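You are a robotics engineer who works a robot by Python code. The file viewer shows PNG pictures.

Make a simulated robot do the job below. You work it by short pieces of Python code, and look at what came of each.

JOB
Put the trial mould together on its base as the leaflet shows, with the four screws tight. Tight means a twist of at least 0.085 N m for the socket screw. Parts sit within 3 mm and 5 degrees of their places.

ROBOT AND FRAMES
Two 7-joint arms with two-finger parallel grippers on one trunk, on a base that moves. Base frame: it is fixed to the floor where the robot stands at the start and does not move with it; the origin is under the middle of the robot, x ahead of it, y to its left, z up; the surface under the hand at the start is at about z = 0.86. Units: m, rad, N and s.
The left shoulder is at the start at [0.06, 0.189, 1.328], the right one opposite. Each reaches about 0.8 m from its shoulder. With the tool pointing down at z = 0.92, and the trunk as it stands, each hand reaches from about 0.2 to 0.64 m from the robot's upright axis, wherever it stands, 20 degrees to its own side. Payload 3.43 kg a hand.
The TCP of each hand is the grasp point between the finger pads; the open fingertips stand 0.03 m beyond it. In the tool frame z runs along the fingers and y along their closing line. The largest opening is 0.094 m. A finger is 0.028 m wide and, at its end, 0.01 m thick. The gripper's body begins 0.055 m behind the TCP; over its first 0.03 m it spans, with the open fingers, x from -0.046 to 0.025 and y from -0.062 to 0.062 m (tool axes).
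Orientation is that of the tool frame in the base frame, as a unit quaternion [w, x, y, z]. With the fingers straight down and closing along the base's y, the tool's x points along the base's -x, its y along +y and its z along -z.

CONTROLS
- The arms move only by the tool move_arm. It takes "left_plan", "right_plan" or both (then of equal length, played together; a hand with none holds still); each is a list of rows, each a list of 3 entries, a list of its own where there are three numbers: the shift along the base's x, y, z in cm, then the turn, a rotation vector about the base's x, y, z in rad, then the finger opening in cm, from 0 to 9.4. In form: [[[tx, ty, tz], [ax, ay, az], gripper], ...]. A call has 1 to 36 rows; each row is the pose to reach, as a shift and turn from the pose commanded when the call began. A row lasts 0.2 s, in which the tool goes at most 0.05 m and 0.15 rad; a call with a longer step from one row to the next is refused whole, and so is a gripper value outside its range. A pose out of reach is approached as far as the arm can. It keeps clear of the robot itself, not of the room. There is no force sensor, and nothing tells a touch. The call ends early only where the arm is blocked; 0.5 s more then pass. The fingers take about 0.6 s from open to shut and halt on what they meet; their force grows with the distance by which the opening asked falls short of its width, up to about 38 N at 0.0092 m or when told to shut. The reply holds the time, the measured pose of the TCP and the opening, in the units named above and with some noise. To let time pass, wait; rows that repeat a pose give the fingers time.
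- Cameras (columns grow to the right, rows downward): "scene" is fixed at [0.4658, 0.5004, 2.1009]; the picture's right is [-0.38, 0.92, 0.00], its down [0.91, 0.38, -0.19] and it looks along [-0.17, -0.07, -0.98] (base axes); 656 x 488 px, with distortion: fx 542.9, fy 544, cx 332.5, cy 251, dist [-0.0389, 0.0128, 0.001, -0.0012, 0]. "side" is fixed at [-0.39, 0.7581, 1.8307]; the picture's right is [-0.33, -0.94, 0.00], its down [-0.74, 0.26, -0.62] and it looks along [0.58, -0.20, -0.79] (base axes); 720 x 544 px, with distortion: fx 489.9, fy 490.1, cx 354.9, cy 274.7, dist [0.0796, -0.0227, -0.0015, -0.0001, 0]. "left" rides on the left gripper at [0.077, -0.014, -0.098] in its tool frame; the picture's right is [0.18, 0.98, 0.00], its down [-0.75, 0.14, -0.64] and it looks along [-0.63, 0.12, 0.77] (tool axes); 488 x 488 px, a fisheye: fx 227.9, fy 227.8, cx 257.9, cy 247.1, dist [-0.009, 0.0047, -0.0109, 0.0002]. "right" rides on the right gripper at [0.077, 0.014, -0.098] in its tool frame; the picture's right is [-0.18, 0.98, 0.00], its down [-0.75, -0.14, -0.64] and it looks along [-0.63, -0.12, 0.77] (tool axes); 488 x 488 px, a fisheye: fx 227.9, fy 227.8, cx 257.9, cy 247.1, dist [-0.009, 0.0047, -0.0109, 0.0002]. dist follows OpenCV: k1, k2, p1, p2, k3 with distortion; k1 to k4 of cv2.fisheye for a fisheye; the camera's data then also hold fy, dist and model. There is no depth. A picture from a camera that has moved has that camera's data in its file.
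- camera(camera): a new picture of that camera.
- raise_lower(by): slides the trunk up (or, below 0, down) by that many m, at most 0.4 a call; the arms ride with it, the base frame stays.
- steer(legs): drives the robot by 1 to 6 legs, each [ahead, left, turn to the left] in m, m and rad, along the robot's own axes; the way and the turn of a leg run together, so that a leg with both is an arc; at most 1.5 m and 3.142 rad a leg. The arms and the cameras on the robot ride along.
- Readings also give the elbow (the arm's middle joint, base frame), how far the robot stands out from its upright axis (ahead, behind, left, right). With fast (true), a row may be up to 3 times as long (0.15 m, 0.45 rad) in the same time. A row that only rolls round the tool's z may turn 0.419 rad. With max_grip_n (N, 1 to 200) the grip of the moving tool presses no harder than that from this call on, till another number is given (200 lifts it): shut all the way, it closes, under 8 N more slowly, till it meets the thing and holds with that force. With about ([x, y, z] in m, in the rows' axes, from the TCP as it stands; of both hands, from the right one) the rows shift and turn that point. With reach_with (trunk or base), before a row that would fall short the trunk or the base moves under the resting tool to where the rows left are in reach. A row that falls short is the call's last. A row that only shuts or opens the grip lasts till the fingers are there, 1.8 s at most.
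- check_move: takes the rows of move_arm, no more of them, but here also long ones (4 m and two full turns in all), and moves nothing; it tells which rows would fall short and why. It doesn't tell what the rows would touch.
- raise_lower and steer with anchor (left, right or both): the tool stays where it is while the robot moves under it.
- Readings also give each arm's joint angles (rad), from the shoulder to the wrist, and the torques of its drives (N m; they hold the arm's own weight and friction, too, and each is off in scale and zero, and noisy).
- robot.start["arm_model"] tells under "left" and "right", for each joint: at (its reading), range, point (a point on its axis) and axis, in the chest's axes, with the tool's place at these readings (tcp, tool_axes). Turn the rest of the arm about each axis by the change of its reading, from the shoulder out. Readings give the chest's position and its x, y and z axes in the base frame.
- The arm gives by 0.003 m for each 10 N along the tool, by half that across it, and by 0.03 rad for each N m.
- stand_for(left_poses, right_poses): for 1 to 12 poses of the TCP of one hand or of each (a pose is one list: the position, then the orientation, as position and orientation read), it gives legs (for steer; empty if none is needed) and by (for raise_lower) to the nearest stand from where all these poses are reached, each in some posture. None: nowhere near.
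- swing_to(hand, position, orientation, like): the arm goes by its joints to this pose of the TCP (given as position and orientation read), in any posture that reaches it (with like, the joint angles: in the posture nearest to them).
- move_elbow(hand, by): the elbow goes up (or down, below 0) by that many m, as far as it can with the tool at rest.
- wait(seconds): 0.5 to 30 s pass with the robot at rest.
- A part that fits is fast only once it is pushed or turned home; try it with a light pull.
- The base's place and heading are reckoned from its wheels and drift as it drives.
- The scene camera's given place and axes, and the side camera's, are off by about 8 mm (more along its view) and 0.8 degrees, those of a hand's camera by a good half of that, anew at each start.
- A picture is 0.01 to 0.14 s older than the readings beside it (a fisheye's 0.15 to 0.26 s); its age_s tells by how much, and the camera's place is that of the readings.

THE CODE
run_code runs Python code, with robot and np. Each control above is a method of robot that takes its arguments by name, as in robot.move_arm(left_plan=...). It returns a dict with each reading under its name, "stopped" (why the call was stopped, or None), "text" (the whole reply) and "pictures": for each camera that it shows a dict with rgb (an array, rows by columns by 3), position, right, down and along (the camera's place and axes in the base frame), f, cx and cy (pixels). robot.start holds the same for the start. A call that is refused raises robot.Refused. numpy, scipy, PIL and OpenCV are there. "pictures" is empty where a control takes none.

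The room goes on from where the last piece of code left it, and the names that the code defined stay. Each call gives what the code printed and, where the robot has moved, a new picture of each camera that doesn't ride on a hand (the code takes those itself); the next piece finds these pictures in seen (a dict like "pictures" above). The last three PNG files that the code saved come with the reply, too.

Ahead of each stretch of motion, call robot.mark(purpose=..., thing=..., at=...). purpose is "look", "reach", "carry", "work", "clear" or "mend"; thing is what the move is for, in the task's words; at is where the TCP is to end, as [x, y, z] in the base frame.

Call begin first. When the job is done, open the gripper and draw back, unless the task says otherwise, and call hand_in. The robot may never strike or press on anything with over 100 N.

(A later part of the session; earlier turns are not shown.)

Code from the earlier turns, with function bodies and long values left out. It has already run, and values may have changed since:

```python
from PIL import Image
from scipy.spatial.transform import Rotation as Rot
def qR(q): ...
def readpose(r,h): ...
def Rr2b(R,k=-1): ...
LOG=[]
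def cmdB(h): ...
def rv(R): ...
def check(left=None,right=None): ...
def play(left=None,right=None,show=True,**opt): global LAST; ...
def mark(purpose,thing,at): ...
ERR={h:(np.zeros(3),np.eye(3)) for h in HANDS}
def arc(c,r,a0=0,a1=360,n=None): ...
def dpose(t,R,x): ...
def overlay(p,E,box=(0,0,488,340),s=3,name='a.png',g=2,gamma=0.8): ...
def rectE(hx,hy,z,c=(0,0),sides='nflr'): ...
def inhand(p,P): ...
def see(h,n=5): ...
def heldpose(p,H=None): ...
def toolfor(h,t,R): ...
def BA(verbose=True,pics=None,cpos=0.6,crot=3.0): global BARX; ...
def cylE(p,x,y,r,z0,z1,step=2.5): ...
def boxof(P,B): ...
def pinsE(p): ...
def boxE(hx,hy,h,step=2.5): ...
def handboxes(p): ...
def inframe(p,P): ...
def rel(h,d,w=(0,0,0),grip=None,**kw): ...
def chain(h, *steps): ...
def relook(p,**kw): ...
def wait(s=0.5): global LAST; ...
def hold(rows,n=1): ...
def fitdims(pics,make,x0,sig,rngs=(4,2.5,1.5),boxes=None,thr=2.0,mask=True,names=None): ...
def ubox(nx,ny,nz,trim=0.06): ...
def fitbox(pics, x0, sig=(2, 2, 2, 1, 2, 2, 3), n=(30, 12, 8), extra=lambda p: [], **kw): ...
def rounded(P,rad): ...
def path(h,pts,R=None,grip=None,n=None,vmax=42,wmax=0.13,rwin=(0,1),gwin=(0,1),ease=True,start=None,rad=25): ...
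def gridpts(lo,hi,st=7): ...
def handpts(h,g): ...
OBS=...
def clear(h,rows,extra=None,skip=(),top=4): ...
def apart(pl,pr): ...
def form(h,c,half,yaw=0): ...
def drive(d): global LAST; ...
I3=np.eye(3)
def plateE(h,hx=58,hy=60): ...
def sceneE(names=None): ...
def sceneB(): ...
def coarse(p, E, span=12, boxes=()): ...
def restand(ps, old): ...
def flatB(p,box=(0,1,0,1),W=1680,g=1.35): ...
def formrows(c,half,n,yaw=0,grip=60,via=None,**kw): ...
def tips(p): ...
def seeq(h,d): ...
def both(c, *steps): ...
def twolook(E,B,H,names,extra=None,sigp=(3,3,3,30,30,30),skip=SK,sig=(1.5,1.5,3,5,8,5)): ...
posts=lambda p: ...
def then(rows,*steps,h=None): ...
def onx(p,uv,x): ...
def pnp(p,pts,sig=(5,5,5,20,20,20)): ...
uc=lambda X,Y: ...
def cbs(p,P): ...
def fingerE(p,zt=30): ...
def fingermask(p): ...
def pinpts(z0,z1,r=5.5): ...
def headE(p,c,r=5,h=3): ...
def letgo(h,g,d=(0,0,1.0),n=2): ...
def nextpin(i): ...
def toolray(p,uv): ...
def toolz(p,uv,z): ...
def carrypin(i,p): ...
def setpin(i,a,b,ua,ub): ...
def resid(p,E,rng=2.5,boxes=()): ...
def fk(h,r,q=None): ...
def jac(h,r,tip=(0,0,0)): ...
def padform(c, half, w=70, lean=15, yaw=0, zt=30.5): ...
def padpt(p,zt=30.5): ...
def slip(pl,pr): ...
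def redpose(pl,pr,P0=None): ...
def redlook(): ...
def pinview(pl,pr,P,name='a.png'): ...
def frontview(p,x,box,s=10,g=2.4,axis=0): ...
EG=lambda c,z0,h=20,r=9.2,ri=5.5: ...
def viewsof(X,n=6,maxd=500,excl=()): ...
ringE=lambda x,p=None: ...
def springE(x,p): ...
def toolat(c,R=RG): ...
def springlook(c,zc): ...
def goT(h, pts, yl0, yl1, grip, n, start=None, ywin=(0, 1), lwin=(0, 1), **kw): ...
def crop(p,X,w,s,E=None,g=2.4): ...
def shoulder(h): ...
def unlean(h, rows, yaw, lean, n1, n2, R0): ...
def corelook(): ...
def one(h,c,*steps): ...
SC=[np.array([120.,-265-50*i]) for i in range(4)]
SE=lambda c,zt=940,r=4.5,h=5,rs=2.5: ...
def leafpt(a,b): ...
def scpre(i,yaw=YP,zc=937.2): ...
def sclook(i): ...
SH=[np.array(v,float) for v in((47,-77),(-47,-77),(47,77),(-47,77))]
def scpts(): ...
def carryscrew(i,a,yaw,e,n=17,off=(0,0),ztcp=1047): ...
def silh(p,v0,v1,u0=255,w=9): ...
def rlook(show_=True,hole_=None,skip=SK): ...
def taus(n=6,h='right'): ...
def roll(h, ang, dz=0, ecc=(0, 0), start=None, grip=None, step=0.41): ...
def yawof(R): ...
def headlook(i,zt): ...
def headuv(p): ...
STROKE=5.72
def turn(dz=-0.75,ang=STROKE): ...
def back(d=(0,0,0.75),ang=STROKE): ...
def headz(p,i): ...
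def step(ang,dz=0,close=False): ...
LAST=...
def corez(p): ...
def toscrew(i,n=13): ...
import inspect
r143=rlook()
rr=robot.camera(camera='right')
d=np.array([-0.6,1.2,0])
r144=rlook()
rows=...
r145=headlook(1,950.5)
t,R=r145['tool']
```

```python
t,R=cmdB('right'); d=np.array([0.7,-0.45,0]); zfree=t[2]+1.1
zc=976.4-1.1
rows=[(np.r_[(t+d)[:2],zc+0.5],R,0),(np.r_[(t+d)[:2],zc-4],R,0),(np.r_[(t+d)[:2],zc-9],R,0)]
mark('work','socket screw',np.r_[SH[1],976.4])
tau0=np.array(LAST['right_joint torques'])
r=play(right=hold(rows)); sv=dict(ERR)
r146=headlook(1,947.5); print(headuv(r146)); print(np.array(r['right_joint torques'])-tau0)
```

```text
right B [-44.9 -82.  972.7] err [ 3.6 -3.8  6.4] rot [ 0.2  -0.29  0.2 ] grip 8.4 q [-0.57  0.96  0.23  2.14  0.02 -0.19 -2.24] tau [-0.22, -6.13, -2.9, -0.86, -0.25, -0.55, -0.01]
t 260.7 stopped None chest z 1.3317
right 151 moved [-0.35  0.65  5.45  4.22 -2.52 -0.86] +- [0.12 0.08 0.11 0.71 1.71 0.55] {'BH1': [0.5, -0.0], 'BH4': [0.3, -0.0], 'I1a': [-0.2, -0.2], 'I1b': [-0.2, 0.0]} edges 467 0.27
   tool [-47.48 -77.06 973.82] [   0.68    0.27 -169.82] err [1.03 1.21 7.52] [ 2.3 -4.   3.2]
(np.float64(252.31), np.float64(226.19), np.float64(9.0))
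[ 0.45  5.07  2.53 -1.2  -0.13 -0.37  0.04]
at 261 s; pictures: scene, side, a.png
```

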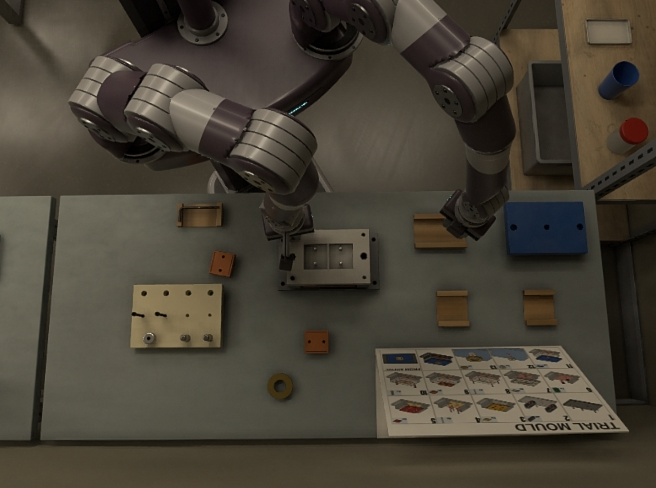

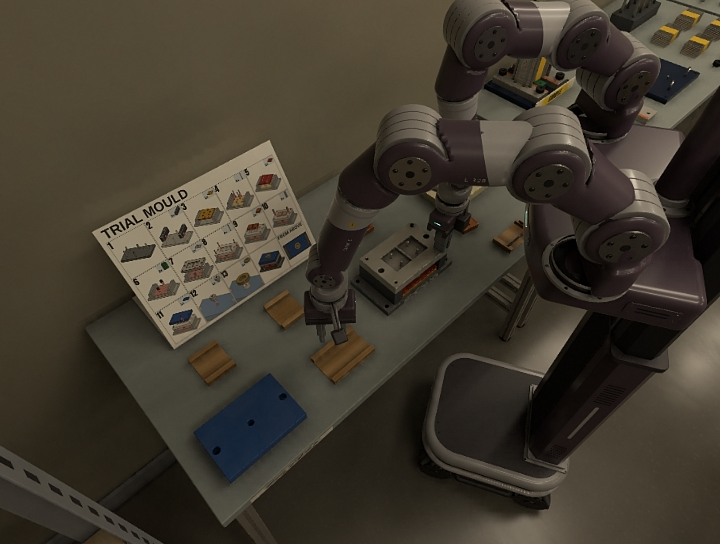

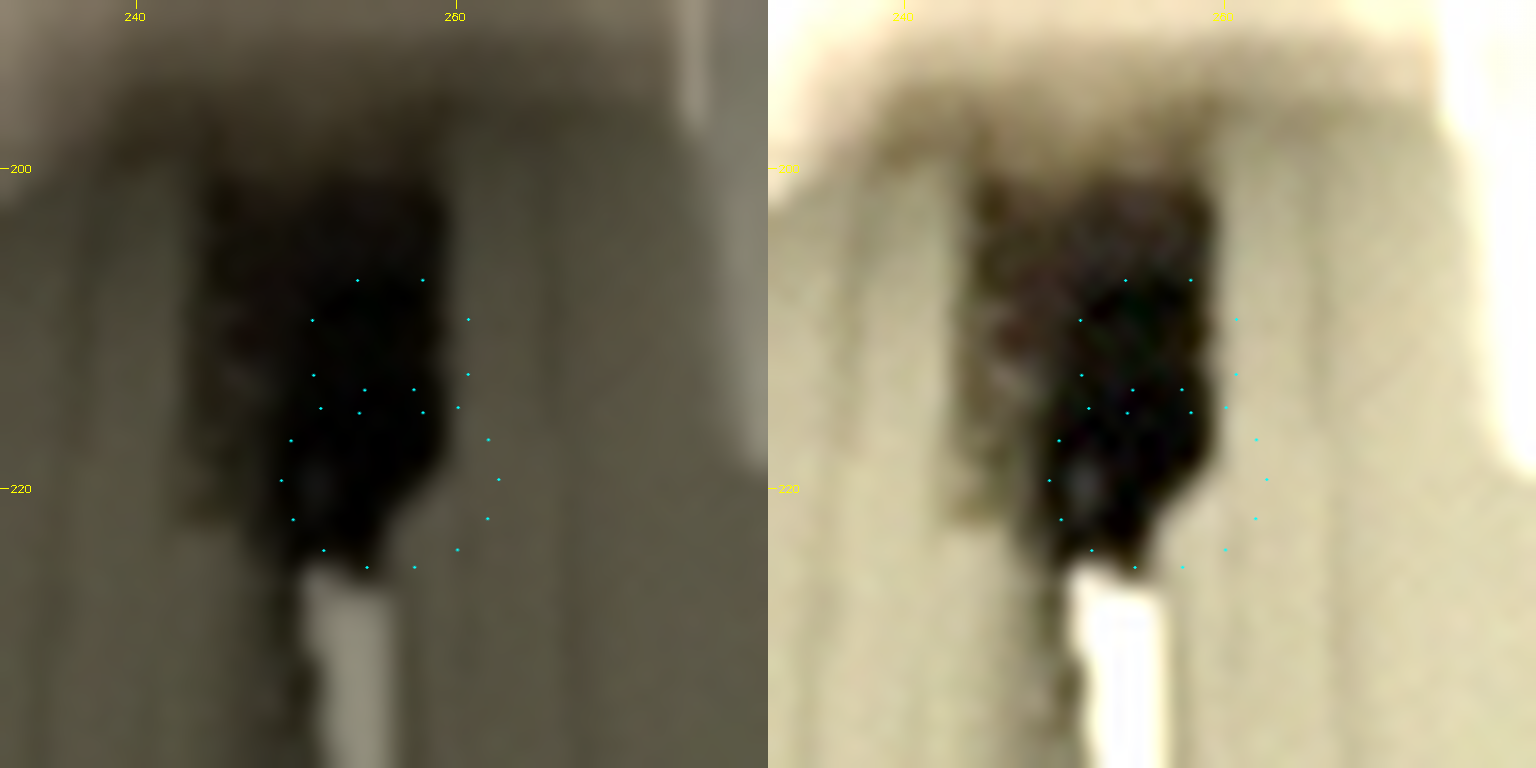

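```python
J=jac('right',LAST); dt_=np.array(LAST['right_joint torques'])-tau0
print(J[:3].round(3)); print('F',np.linalg.lstsq(J[:3].T,dt_,rcond=None)[0], 'Fz only',(J[2]@dt_)/(J[2]@J[2]))
r147=headlook(1,947.5); print(headuv(r147))
```

```text
[[ 0.244 -0.164 -0.206 -0.219  0.035 -0.097 -0.   ]
 [-0.127 -0.319 -0.4   -0.424 -0.019 -0.18  -0.   ]
 [ 0.    -0.275 -0.146  0.015  0.    -0.002 -0.   ]]
F [  2.1489   0.7743 -21.0479] Fz only -18.334648399099922
right 152 moved [-0.05  0.01 -0.04  0.08 -0.77 -0.12] +- [0.12 0.08 0.11 0.7  1.71 0.55] {'BH1': [0.5, 0.0], 'BH4': [0.3, 0.0], 'I1a': [-0.2, -0.2], 'I1b': [-0.2, 0.1]} edges 465 0.27
   tool [-47.53 -77.04 973.78] [   0.74    0.27 -169.82] err [0.98 1.22 7.48] [ 2.4 -4.8  3.1]
(np.float64(252.31), np.float64(226.19), np.float64(9.0))
at 261 s; pictures: a.png
```

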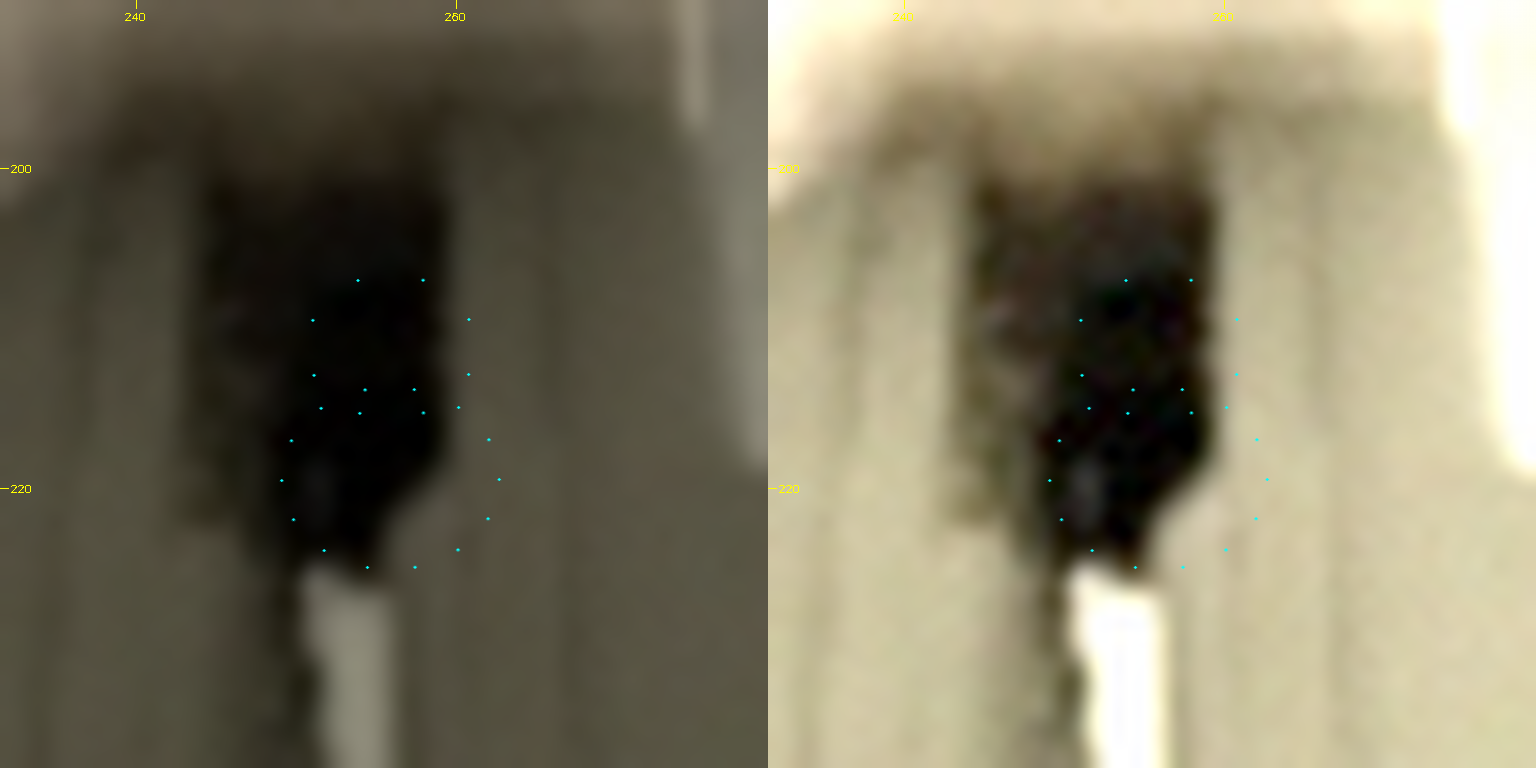

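```python
ERR['right']=(np.array([1.4,0.6,1.1]),I3)
t,R=cmdB('right'); s=(np.r_[t[:2]+[0.2,-0.2],973.2-1.1],R,0)
mark('work','socket screw',np.r_[SH[1],973])
rows=[s]+roll('right',3.9,-0.4,(1.1,0.1),start=s)
r=play(right=rows,show=False); print(r['right_joint torques'],r['right_joint angles'],r['right_gripper_width'],r['time_s'])
def step(ang,dz=0,close=False,ecc=(0,0)):
    t,R=cmdB('right'); rows=[(t,R,0)] if close else []; n=int(np.ceil(abs(ang)/0.4)); ax=R[:,2]; c=t+R@[ecc[0],ecc[1],0]
    for i in range(n):
        Q=Rot.from_rotvec(ax*ang*(i+1)/n).as_matrix(); rows.append((c+Q@(t-c)+[0,0,dz*(i+1)/n],Q@R,0))
    r=play(right=rows,show=False); t,R=readpose(r,'right')
    print(' step %.2f: tau'%ang,r['right_joint torques'][4:],'q',np.round(r['right_joint angles'][4:],2),'grip %.2f'%(r['right_gripper_width']*1000),'lag deg',np.degrees(rv(Rr2b(R)@cmdB('right')[1].T))[2].round(2),'t',r['time_s']); return r['right_joint torques'][6]
for a in(0.4,0.4,0.4): step(a,-0.05,ecc=(1.1,0.1))
for st,c,l in LOG[-40:]:
    print(l['time_s'],l['right_joint torques'][4:],np.round(l['right_joint angles'][4:],2),l['right_gripper_width'])
```

```text
[0.18, -10.59, -5.73, 0.45, -0.1, 0.14, 0.0] [-0.559, 0.871, 0.38, 2.051, -0.017, -0.168, 1.679] 0.0083 263.8
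 step 0.40: tau [-0.17, 0.31, -0.01] q [-0.01 -0.17  2.07] grip 8.30 lag deg 0.34 t 264.4
 step 0.40: tau [-0.04, 0.05, -0.05] q [ 0.   -0.17  2.47] grip 8.30 lag deg 0.09 t 265.0
 step 0.40: tau [-0.12, 0.2, 0.0] q [ 0.   -0.17  2.87] grip 8.30 lag deg -0.07 t 265.9
172.6 [-0.19, -0.1, -0.02] [ 0.01  0.1  -0.04] 0.0286
174.1 [-0.16, -0.1, -0.03] [ 0.01  0.1  -0.04] 0.0286
176.0 [-0.17, -0.06, -0.05] [ 0.01  0.11 -0.04] 0.0286
179.5 [-0.2, -0.12, -0.01] [-0.05  0.11 -0.8 ] 0.0247
184.3 [-0.21, -0.11, 0.03] [-0.    0.31 -2.22] 0.0086
186.0 [-0.12, -0.13, -0.07] [-0.01  0.29 -2.21] 0.0086
188.4 [-0.21, -0.18, -0.02] [-0.01  0.19 -2.21] 0.0086
189.1 [-0.22, -0.08, 0.01] [-0.01  0.18 -2.21] 0.0087
192.7 [-0.34, 0.37, 0.03] [0.02 0.14 2.85] 0.0086
196.5 [-0.11, -0.22, -0.02] [-0.01  0.17 -2.84] 0.02
200.4 [-0.12, -0.04, -0.09] [0.07 0.11 2.81] 0.0087
204.2 [-0.11, -0.19, -0.03] [ 0.04  0.13 -2.89] 0.0179
208.2 [-0.27, -0.19, -0.02] [0.14 0.04 2.73] 0.0085
212.9 [-0.13, -0.16, 0.01] [-1.02  0.   -1.81] 0.0181
216.8 [-0.11, -0.98, 0.01] [1.75 0.01 1.13] 0.0087
221.2 [-0.13, -0.14, 0.0] [-1.19 -0.   -1.65] 0.0179
225.1 [-0.12, -0.43, 0.02] [1.64 0.01 1.24] 0.0085
229.7 [-0.23, -0.17, 0.01] [-1.28 -0.   -1.56] 0.0191
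233.6 [-0.16, -0.38, 0.03] [1.56 0.   1.31] 0.0089
237.6 [-0.11, -0.2, 0.02] [-1.34 -0.   -1.5 ] 0.0177
238.7 [-0.03, 0.37, 0.11] [-1.16 -0.   -1.34] 0.009
239.2 [-0.16, 0.54, 0.0] [-0.99 -0.01 -1.16] 0.0087
239.7 [-0.08, 0.26, 0.09] [-0.82 -0.   -0.99] 0.0084
240.3 [-0.07, 0.03, 0.07] [-0.72  0.   -0.9 ] 0.0087
240.9 [-0.05, -0.11, 0.11] [-0.64  0.   -0.81] 0.0088
241.4 [-0.12, -0.12, 0.03] [-0.55  0.   -0.72] 0.0088
242.4 [-0.2, -0.1, -0.03] [-0.46  0.   -0.64] 0.0087
243.0 [-0.07, 0.51, 0.06] [-0.38 -0.   -0.55] 0.0086
243.6 [-0.02, 0.35, 0.11] [-0.29 -0.01 -0.46] 0.0086
246.1 [-0.23, -0.34, 0.02] [-0.29 -0.   -0.45] 0.0001
249.9 [-0.25, -0.11, 0.0] [ 0.01 -0.13 -1.03] 0.0238
255.6 [-0.13, -0.12, -0.06] [-0.02 -0.03 -2.21] 0.008
256.7 [-0.15, 0.04, -0.03] [ 0.09 -0.08 -2.31] 0.008
257.8 [-0.1, -0.21, -0.06] [ 0.08 -0.09 -2.3 ] 0.008
259.6 [-0.12, -0.18, -0.05] [ 0.02 -0.19 -2.24] 0.008
260.7 [-0.25, -0.55, -0.01] [ 0.02 -0.19 -2.24] 0.0084
263.8 [-0.1, 0.14, 0.0] [-0.02 -0.17  1.68] 0.0083
264.4 [-0.17, 0.31, -0.01] [-0.01 -0.17  2.07] 0.0083
265.0 [-0.04, 0.05, -0.05] [ 0.   -0.17  2.47] 0.0083
265.9 [-0.12, 0.2, 0.0] [ 0.   -0.17  2.87] 0.0083
at 266 s; pictures: scene, side
```

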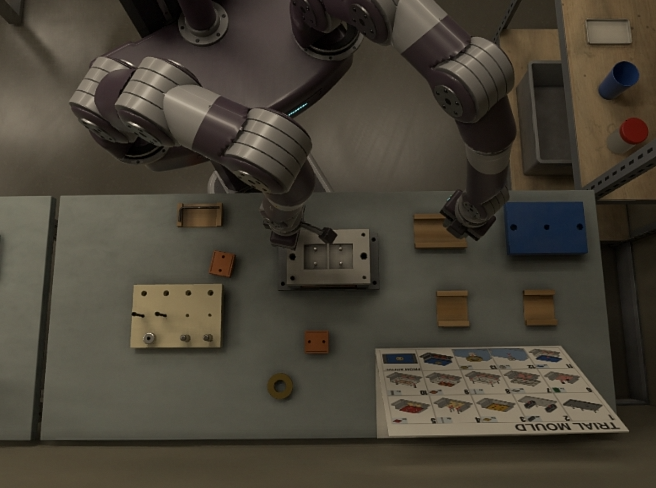

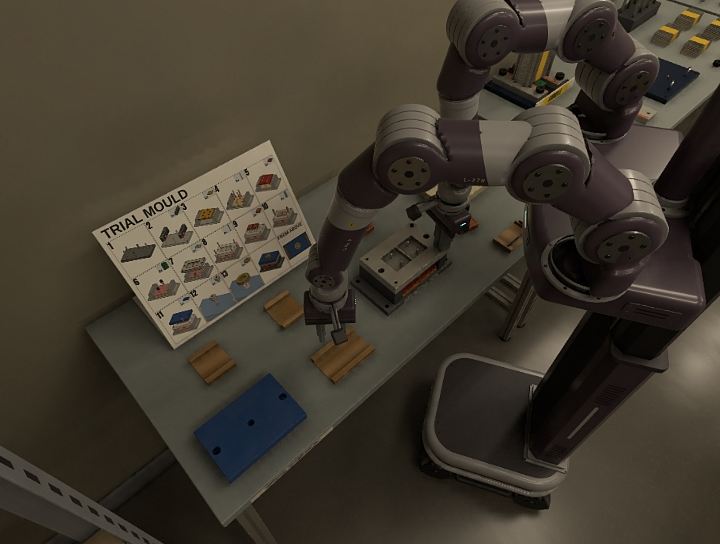

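```python
t,R=cmdB('right'); e_=R@np.array([1.1,0.1,0]); e_[2]=0
# put the roll axis over the screw while rolling back
p=back(d=e_+[0,0,0.75]); q=headz(p,1); t_,R_=q['tool']; print('axis off',((t_+R_@[-1.1,-0.9,30])[:2]-SH[1]).round(2), LAST['right_joint angles'])
Image.fromarray(np.hstack([overlay(q,arc((*SH[1],947),4.4,n=14),(232,190,280,238),16,None,g=g,gamma=ga) for g,ga in((2.0,0.8),(6,0.7))])).save('a.png')
```

```text
back: tau7 0.02 head (np.float64(253.0), np.float64(227.06), np.float64(13.9)) err [ 4.6 -4.6  1.8] chest 1.3356
   head top z 946.9 u off -0.52 tool [-45.19 -77.45 973.21] -134.1
axis off [ 0.54 -0.63] [-0.569, 0.862, 0.415, 2.021, 0.03, -0.161, -2.876]
at 270 s; pictures: scene, side, a.png
```

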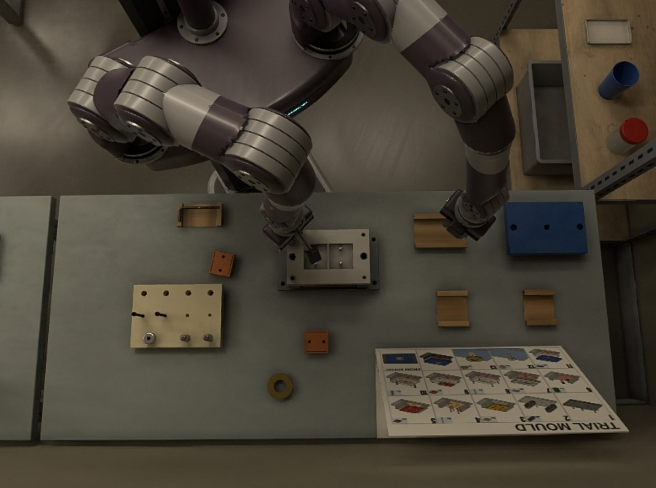

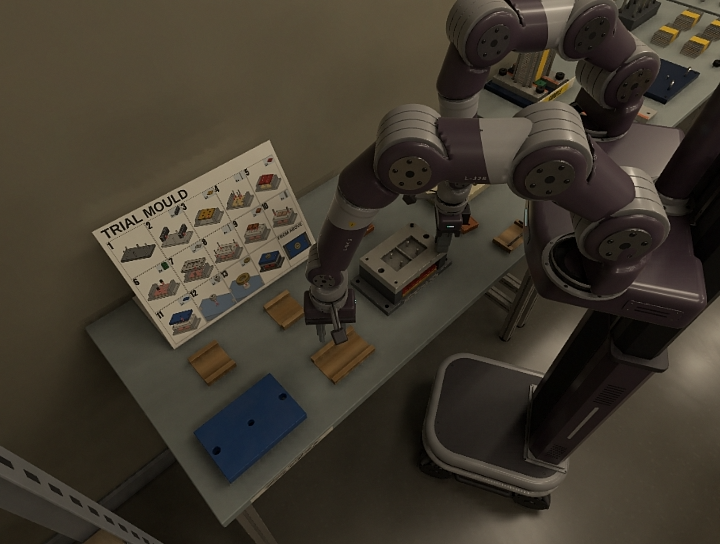

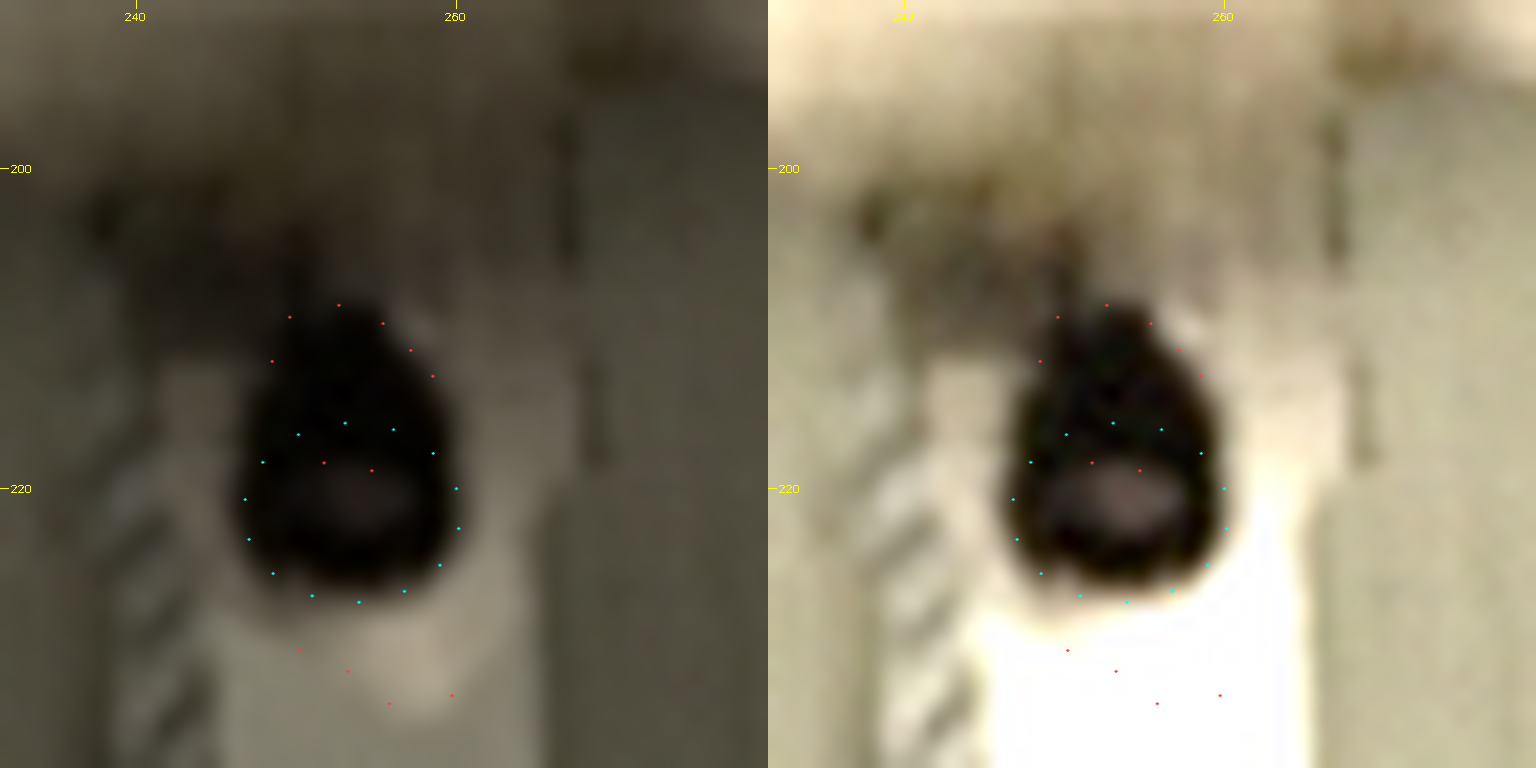

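```python
def turn(dz=-0.75,ang=STROKE,d=(0,0,0)):
    t,R=cmdB('right'); rows=[(t+np.array(d),R,0)]; rows+=roll('right',ang,dz,start=rows[-1]); r=play(right=rows,show=False); t,R=readpose(r,'right')
    print(' turned: tau',r['right_joint torques'],'grip %.1f'%(r['right_gripper_width']*1000),'q',np.round(r['right_joint angles'][4:],2),'t',r['time_s'],r['stopped']); return r['right_joint torques'][6]
def axoff(q,i): t_,R_=q['tool']; return ((t_+R_@[-1.1,-0.9,30])[:2]-SH[i])
o=axoff(q,1)
for k in range(3):
    turn(d=(-0.6*o[0],-0.6*o[1],0)); p=back(); q=headz(p,1); o=axoff(q,1); print('   axis off',o.round(2))
```

```text
turned: tau [0.13, -10.18, -5.57, 0.57, -0.08, 0.23, -0.01] grip 9.0 q [-0.02 -0.11  2.89] t 273.8 None
 back: tau7 0.0 head (np.float64(253.81), np.float64(226.94), np.float64(13.8)) err [ 5.5 -3.9  2.3] chest 1.339
   head top z 946.4 u off -0.53 tool [-45.66 -77.18 972.55] -135.7
   axis off [ 0.05 -0.31]
 turned: tau [-0.66, -10.11, -7.95, -1.31, -0.17, -0.09, -0.1] grip 8.3 q [ 1.36 -0.    1.52] t 282.0 None
 back: tau7 0.01 head (np.float64(254.94), np.float64(225.06), np.float64(14.0)) err [ 3.1 -4.5  0.3] chest 1.3349
   head top z 945.25 u off -0.24 tool [-46.26 -76.9  973.05] -133.8
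   axis off [-0.58 -0.09]
 turned: tau [-0.09, -11.16, -7.99, -2.04, -0.16, -0.47, -0.06] grip 8.7 q [ 1.35 -0.    1.52] t 290.3 None
 back: tau7 0.01 head (np.float64(255.12), np.float64(225.81), np.float64(13.6)) err [ 3.9 -5.8  0.8] chest 1.3349
   head top z 944.2 u off -0.49 tool [-45.53 -76.14 972.61] -137.6
   axis off [0.16 0.74]
at 294 s; pictures: scene, side
```

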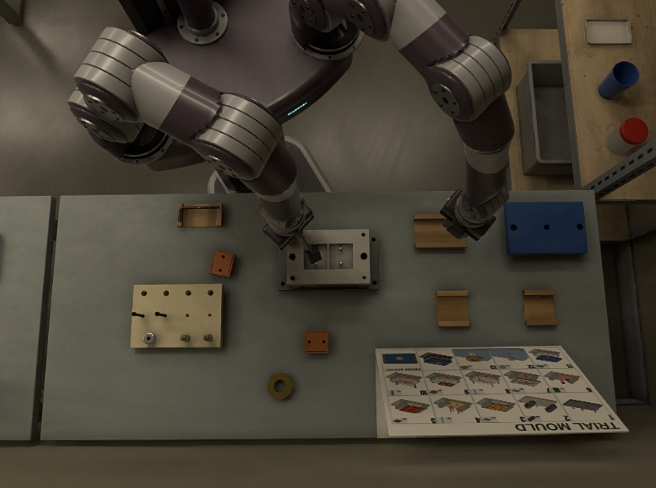

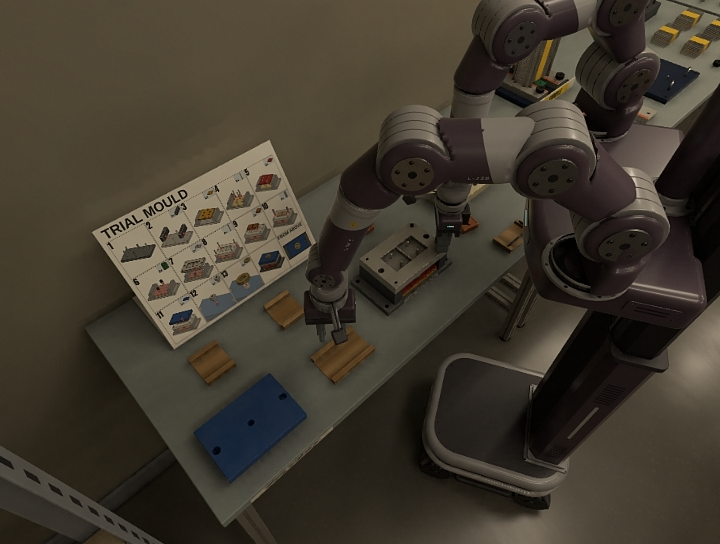

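```python
for k in range(2):
    turn(d=(-0.5*o[0],-0.5*o[1],0)); p=back(); q=headz(p,1); o=axoff(q,1); print('   axis off',o.round(2))
Image.fromarray(np.hstack([overlay(q,arc((*SH[1],942),4.4,n=14),(232,190,280,238),16,None,g=g,gamma=ga) for g,ga in((2.0,0.8),(6,0.7))])).save('a.png')
```

```text
turned: tau [-0.3, -9.2, -5.86, -0.42, -0.27, -0.65, -0.03] grip 8.6 q [1.34 0.   1.53] t 298.0 None
 back: tau7 0.02 head (np.float64(253.75), np.float64(224.94), np.float64(13.6)) err [ 4.1 -5.3  0.8] chest 1.3375
   head top z 943.7 u off -0.4 tool [-45.25 -77.09 972.78] -138.1
   axis off [ 0.46 -0.2 ]
 turned: tau [0.01, -9.87, -7.78, -1.62, -0.29, -0.43, -0.06] grip 8.9 q [1.34 0.   1.53] t 305.8 None
 back: tau7 -0.01 head (np.float64(254.06), np.float64(223.56), np.float64(13.5)) err [ 3.7 -5.9  2. ] chest 1.3376
   head top z 946.4 u off 2.54 tool [-45.4  -79.28 975.22] -135.9
   axis off [ 0.32 -2.35]
at 310 s; pictures: scene, side, a.png
```

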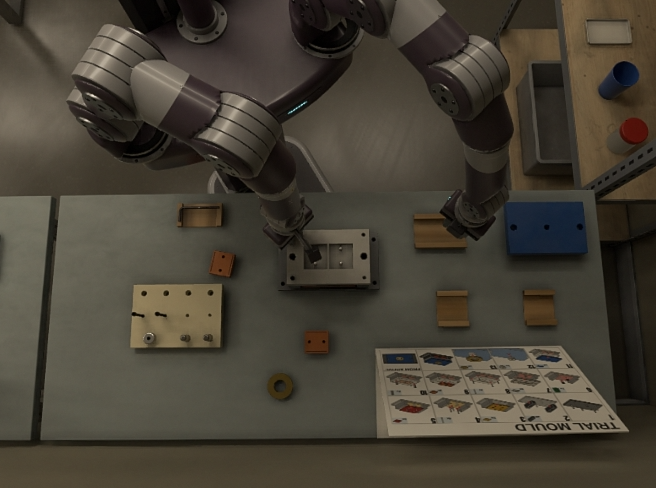

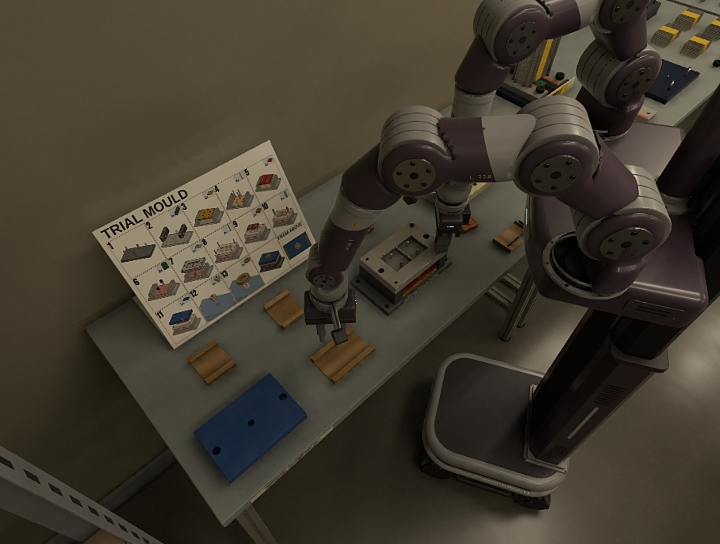

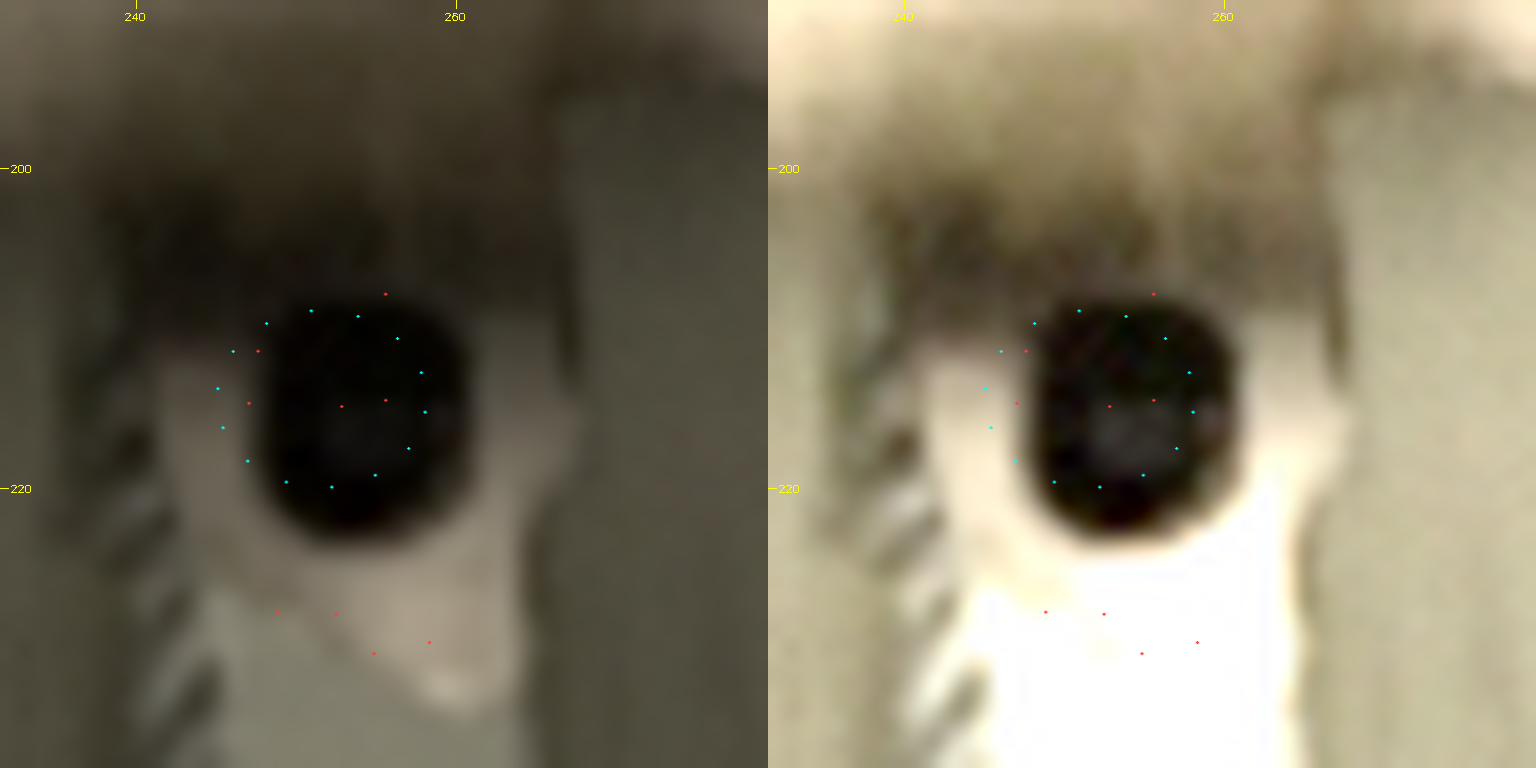

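```python
turn(dz=-0.5,ang=3.6)
TQ=[]
for k in range(8):
    step(0.1); TQ.append((LAST['right_joint torques'][4],LAST['right_joint torques'][6],LAST['right_gripper_width']*1000))
print(np.array(TQ).mean(0))
```

```text
turned: tau [0.09, -9.05, -6.56, -1.04, -0.26, -0.12, -0.05] grip 8.9 q [0.32 0.   0.44] t 312.6 None
 step 0.10: tau [-0.12, -0.12, 0.04] q [0.36 0.01 0.49] grip 8.50 lag deg 0.41 t 313.1
 step 0.10: tau [-0.1, -0.05, 0.04] q [0.41 0.01 0.54] grip 8.40 lag deg 0.12 t 313.7
 step 0.10: tau [-0.05, 0.17, 0.05] q [ 0.46 -0.    0.59] grip 8.40 lag deg 0.18 t 314.2
 step 0.10: tau [-0.15, 0.03, 0.02] q [ 0.51 -0.    0.64] grip 8.60 lag deg 0.4 t 314.7
 step 0.10: tau [-0.05, -0.23, 0.08] q [0.56 0.   0.69] grip 8.60 lag deg 0.57 t 315.2
 step 0.10: tau [-0.04, -0.16, 0.12] q [0.61 0.   0.74] grip 8.60 lag deg 0.32 t 315.8
 step 0.10: tau [-0.15, -0.23, 0.01] q [0.66 0.01 0.79] grip 8.30 lag deg 0.19 t 316.5
 step 0.10: tau [-0.03, -0.16, 0.14] q [0.71 0.01 0.83] grip 8.80 lag deg 0.31 t 317.0
[-0.0863  0.0625  8.525 ]
at 317 s; pictures: scene, side
```

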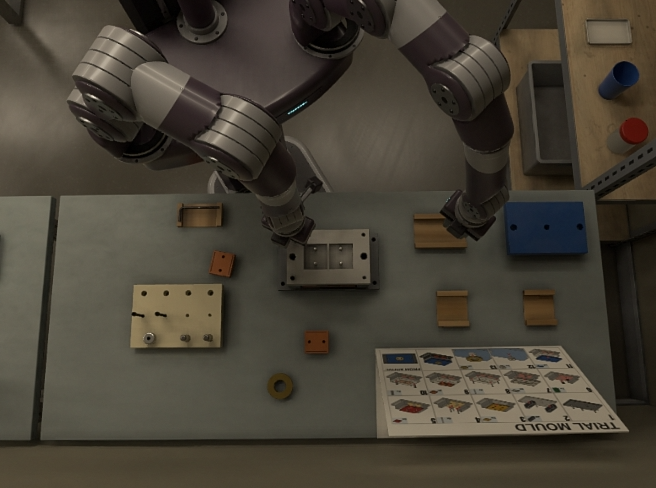

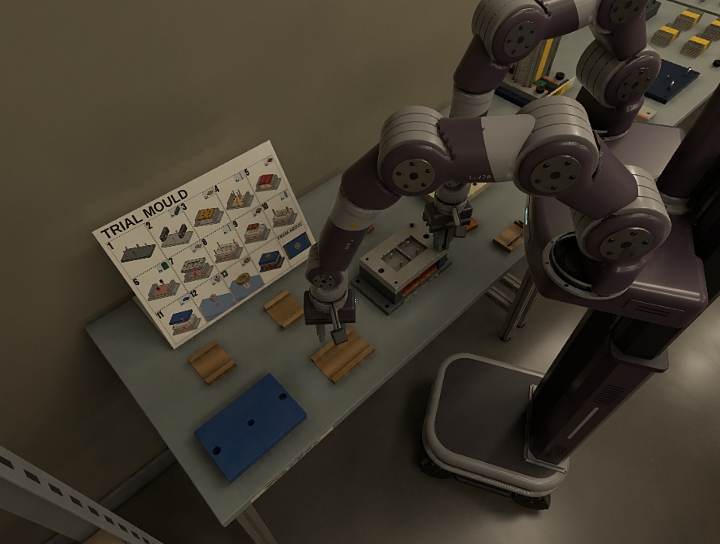

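```python
rows=roll('right',0.9,0,step=0.3); r=play(right=rows,show=False); print(r['right_joint torques'][4:],r['right_gripper_width'])
for k in range(4):
    step(0.1); TQ.append((LAST['right_joint torques'][4],LAST['right_joint torques'][6],LAST['right_gripper_width']*1000))
print(SC,SH,yawof(cmdB('right')[1]))
```

```text
[-0.03, 0.12, 0.11] 0.0083
 step 0.10: tau [-0.03, -0.41, 0.14] q [1.21 0.   1.34] grip 8.70 lag deg 0.21 t 318.7
 step 0.10: tau [0.02, -0.45, 0.15] q [1.26 0.   1.38] grip 8.80 lag deg 0.44 t 319.2
 step 0.10: tau [-0.08, -0.5, 0.07] q [1.31 0.   1.44] grip 8.80 lag deg 0.32 t 319.8
 step 0.10: tau [-0.17, -0.44, 0.0] q [1.36 0.   1.48] grip 8.60 lag deg 0.25 t 320.4
[array([ 120., -265.]), array([ 120., -315.]), array([ 120., -365.]), array([ 120., -415.])] [array([ 47., -77.]), array([-47., -77.]), array([47., 77.]), array([-47.,  77.])] -101.06234734071057
at 320 s; pictures: scene, side
```

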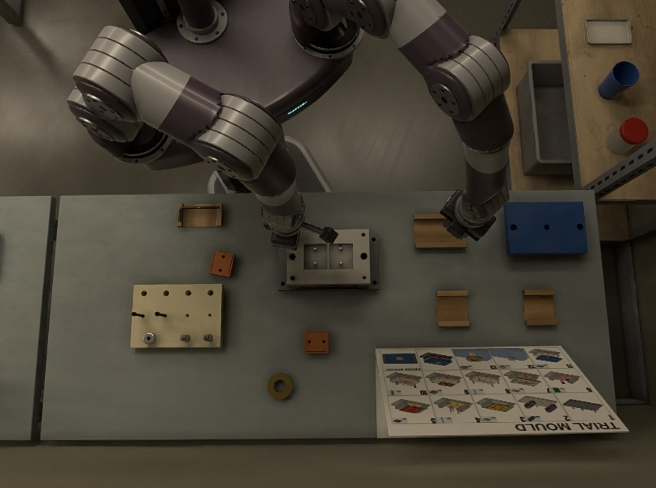

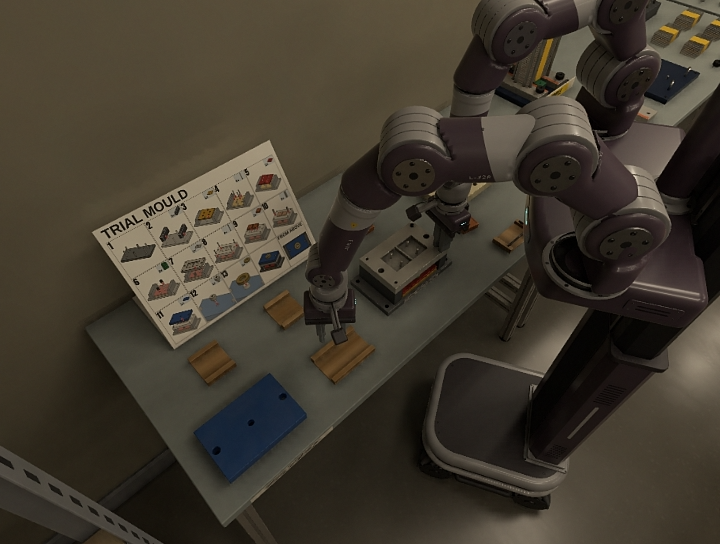

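```python
OBS['head1']=([SH[1][0]-4.5,SH[1][1]-4.5,937],[SH[1][0]+4.5,SH[1][1]+4.5,942.5])
def leave(target,yaw1,grip=24,n=10,e=(-1.0,-0.1,0.75),zmid=1003,lean=0,pre=28):
    # open, rise while the wrist rolls back till joint 5 is straight, then go on to the target
    t,R=cmdB('right'); q=LAST['right_joint angles']; ang=2*q[4] if abs(q[5])<0.03 else 0
    rows=[(t+[0,0,0.5],R,20)]
    if abs(ang)>0.3:
        rr=roll('right',-ang,0,start=rows[-1]); m=len(rr); rows+=[(r_[0]+[0,0,18*(i+1)/m],r_[1],20+(grip-20)*(i+1)/m*(grip<30)) for i,r_ in enumerate(rr)]
    ERR['right']=(np.array(e,float),I3); s=rows[-1]; y0=yawof(s[1]); y0+=360*np.round((yaw1-y0)/360); t=s[0]+ERR['right'][0]; target=np.array(target,float)
    print('yaw',y0,'->',yaw1)
    rows+=goT('right',[[t[0],t[1],zmid],target+[0,0,pre],target],(y0,0),(yaw1,lean),grip,n,start=s,rad=18,ywin=(0.0,0.85),gwin=(0.1,0.6))
    clear('right',rows[1:],top=4); check(right=rows); return rows
rows=leave(scpre(2),60,n=11); print(len(rows))
```

```text
yaw 55.1259366283273 -> 60
max step 46.3 0.011
right 19 rows; nearest: [('head1', (-1.5, 0)), ('core', (1.9, 0)), ('sc2', (3.7, 17)), ('sc3', (23.0, 18))]
every row is in reach
20
at 320 s; pictures: scene, side
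```

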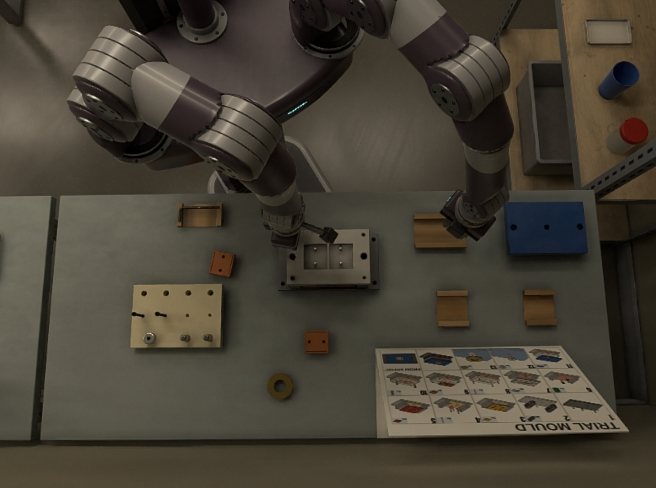

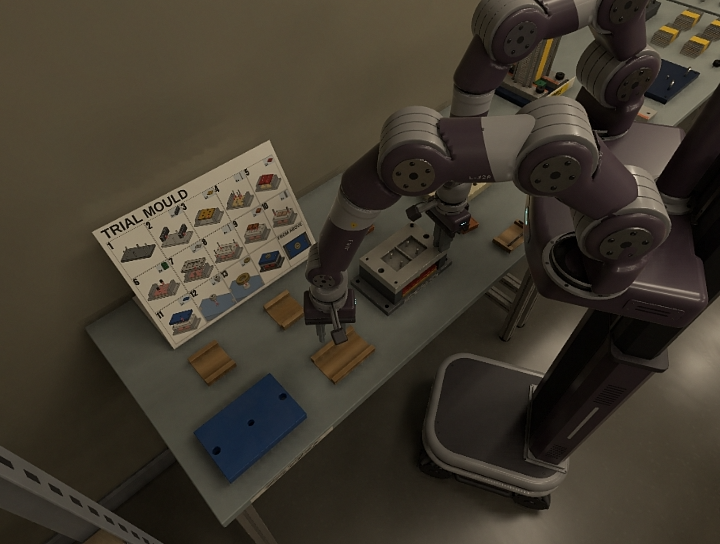

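```python
mark('reach','socket screw',scpre(2))
r=play(right=hold(rows)); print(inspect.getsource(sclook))
r160=sclook(2)
```

```text
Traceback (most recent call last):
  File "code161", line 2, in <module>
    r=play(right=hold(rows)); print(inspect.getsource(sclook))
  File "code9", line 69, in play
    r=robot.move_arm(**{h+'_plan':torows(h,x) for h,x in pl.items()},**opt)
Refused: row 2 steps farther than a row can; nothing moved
at 320 s; pictures: scene, side
```

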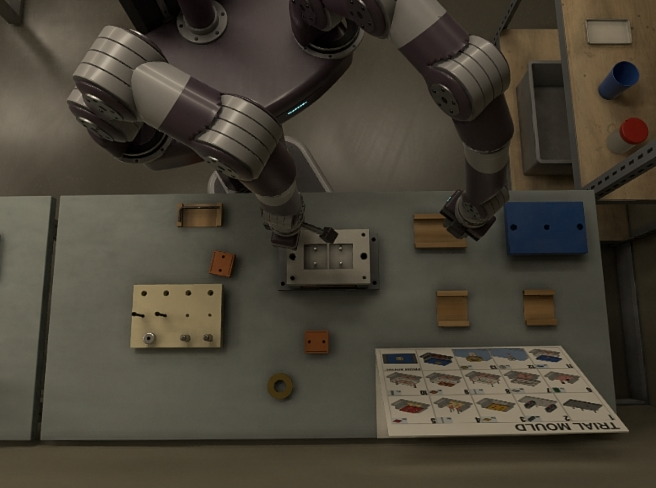

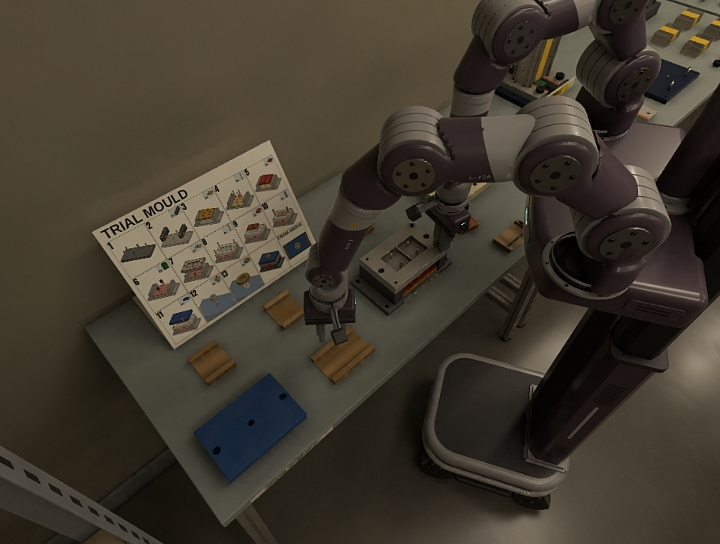

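```python
def leave(target,yaw1,grip=24,n=10,e=(-1.0,-0.1,0.75),zmid=1003,lean=0,pre=28):
    t,R=cmdB('right'); q=LAST['right_joint angles']; ang=2*q[4] if abs(q[5])<0.03 else 0
    rows=[(t+[0,0,0.5],R,20)]
    if abs(ang)>0.3:
        rr=roll('right',-ang,0,start=rows[-1]); m=len(rr); rows+=[(r_[0]+[0,0,0.45*(i+1)],r_[1],20) for i,r_ in enumerate(rr)]
    ERR['right']=(np.array(e,float),I3); s=rows[-1]; y0=yawof(s[1]); y0+=360*np.round((yaw1-y0)/360); t=s[0]+ERR['right'][0]; target=np.array(target,float)
    print('yaw',y0,'->',yaw1)
    rows+=goT('right',[[t[0],t[1],zmid],target+[0,0,pre],target],(y0,0),(yaw1,lean),grip,n,start=s,rad=18,ywin=(0.0,0.85),gwin=(0.1,0.6))
    clear('right',rows[2:],top=4); check(right=rows); return rows
rows=leave(scpre(2),60,n=12)
mark('reach','socket screw',scpre(2))
r=play(right=hold(rows))
r160=sclook(2)
```

```text
yaw 55.1259366283273 -> 60
max step 43.8 0.01
right 19 rows; nearest: [('head1', (-1.5, 0)), ('core', (1.5, 0)), ('sc2', (3.7, 17)), ('sc3', (23.0, 18))]
every row is in reach
right B [ 124.4 -370.4  968.2] err [ 4.1 -5.9  0.7] rot [-0.04  0.11  0.27] grip 23.6 q [ 0.67  0.69  0.78  1.66 -0.09  0.01 -1.1 ] tau [-1.0, -10.88, -6.9, -1.06, -0.26, -0.04, 0.0]
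t 325.7 stopped None chest z 1.3403
right 159 moved [ 0.63 -1.89  0.79 -3.15  4.47  1.41] +- [0.19 0.13 0.17 1.07 1.73 0.47] {'BH1': [-0.0, -0.1], 'I1a': [-0.2, 0.4], 'I1b': [-0.2, 0.4]} edges 662 0.24
   tool [ 119.94 -366.49  968.99] [-0.03  0.33 60.08] err [-0.37 -1.99  1.54] [-3.1  4.5  1.4]
at 326 s; pictures: scene, side, a.png
```

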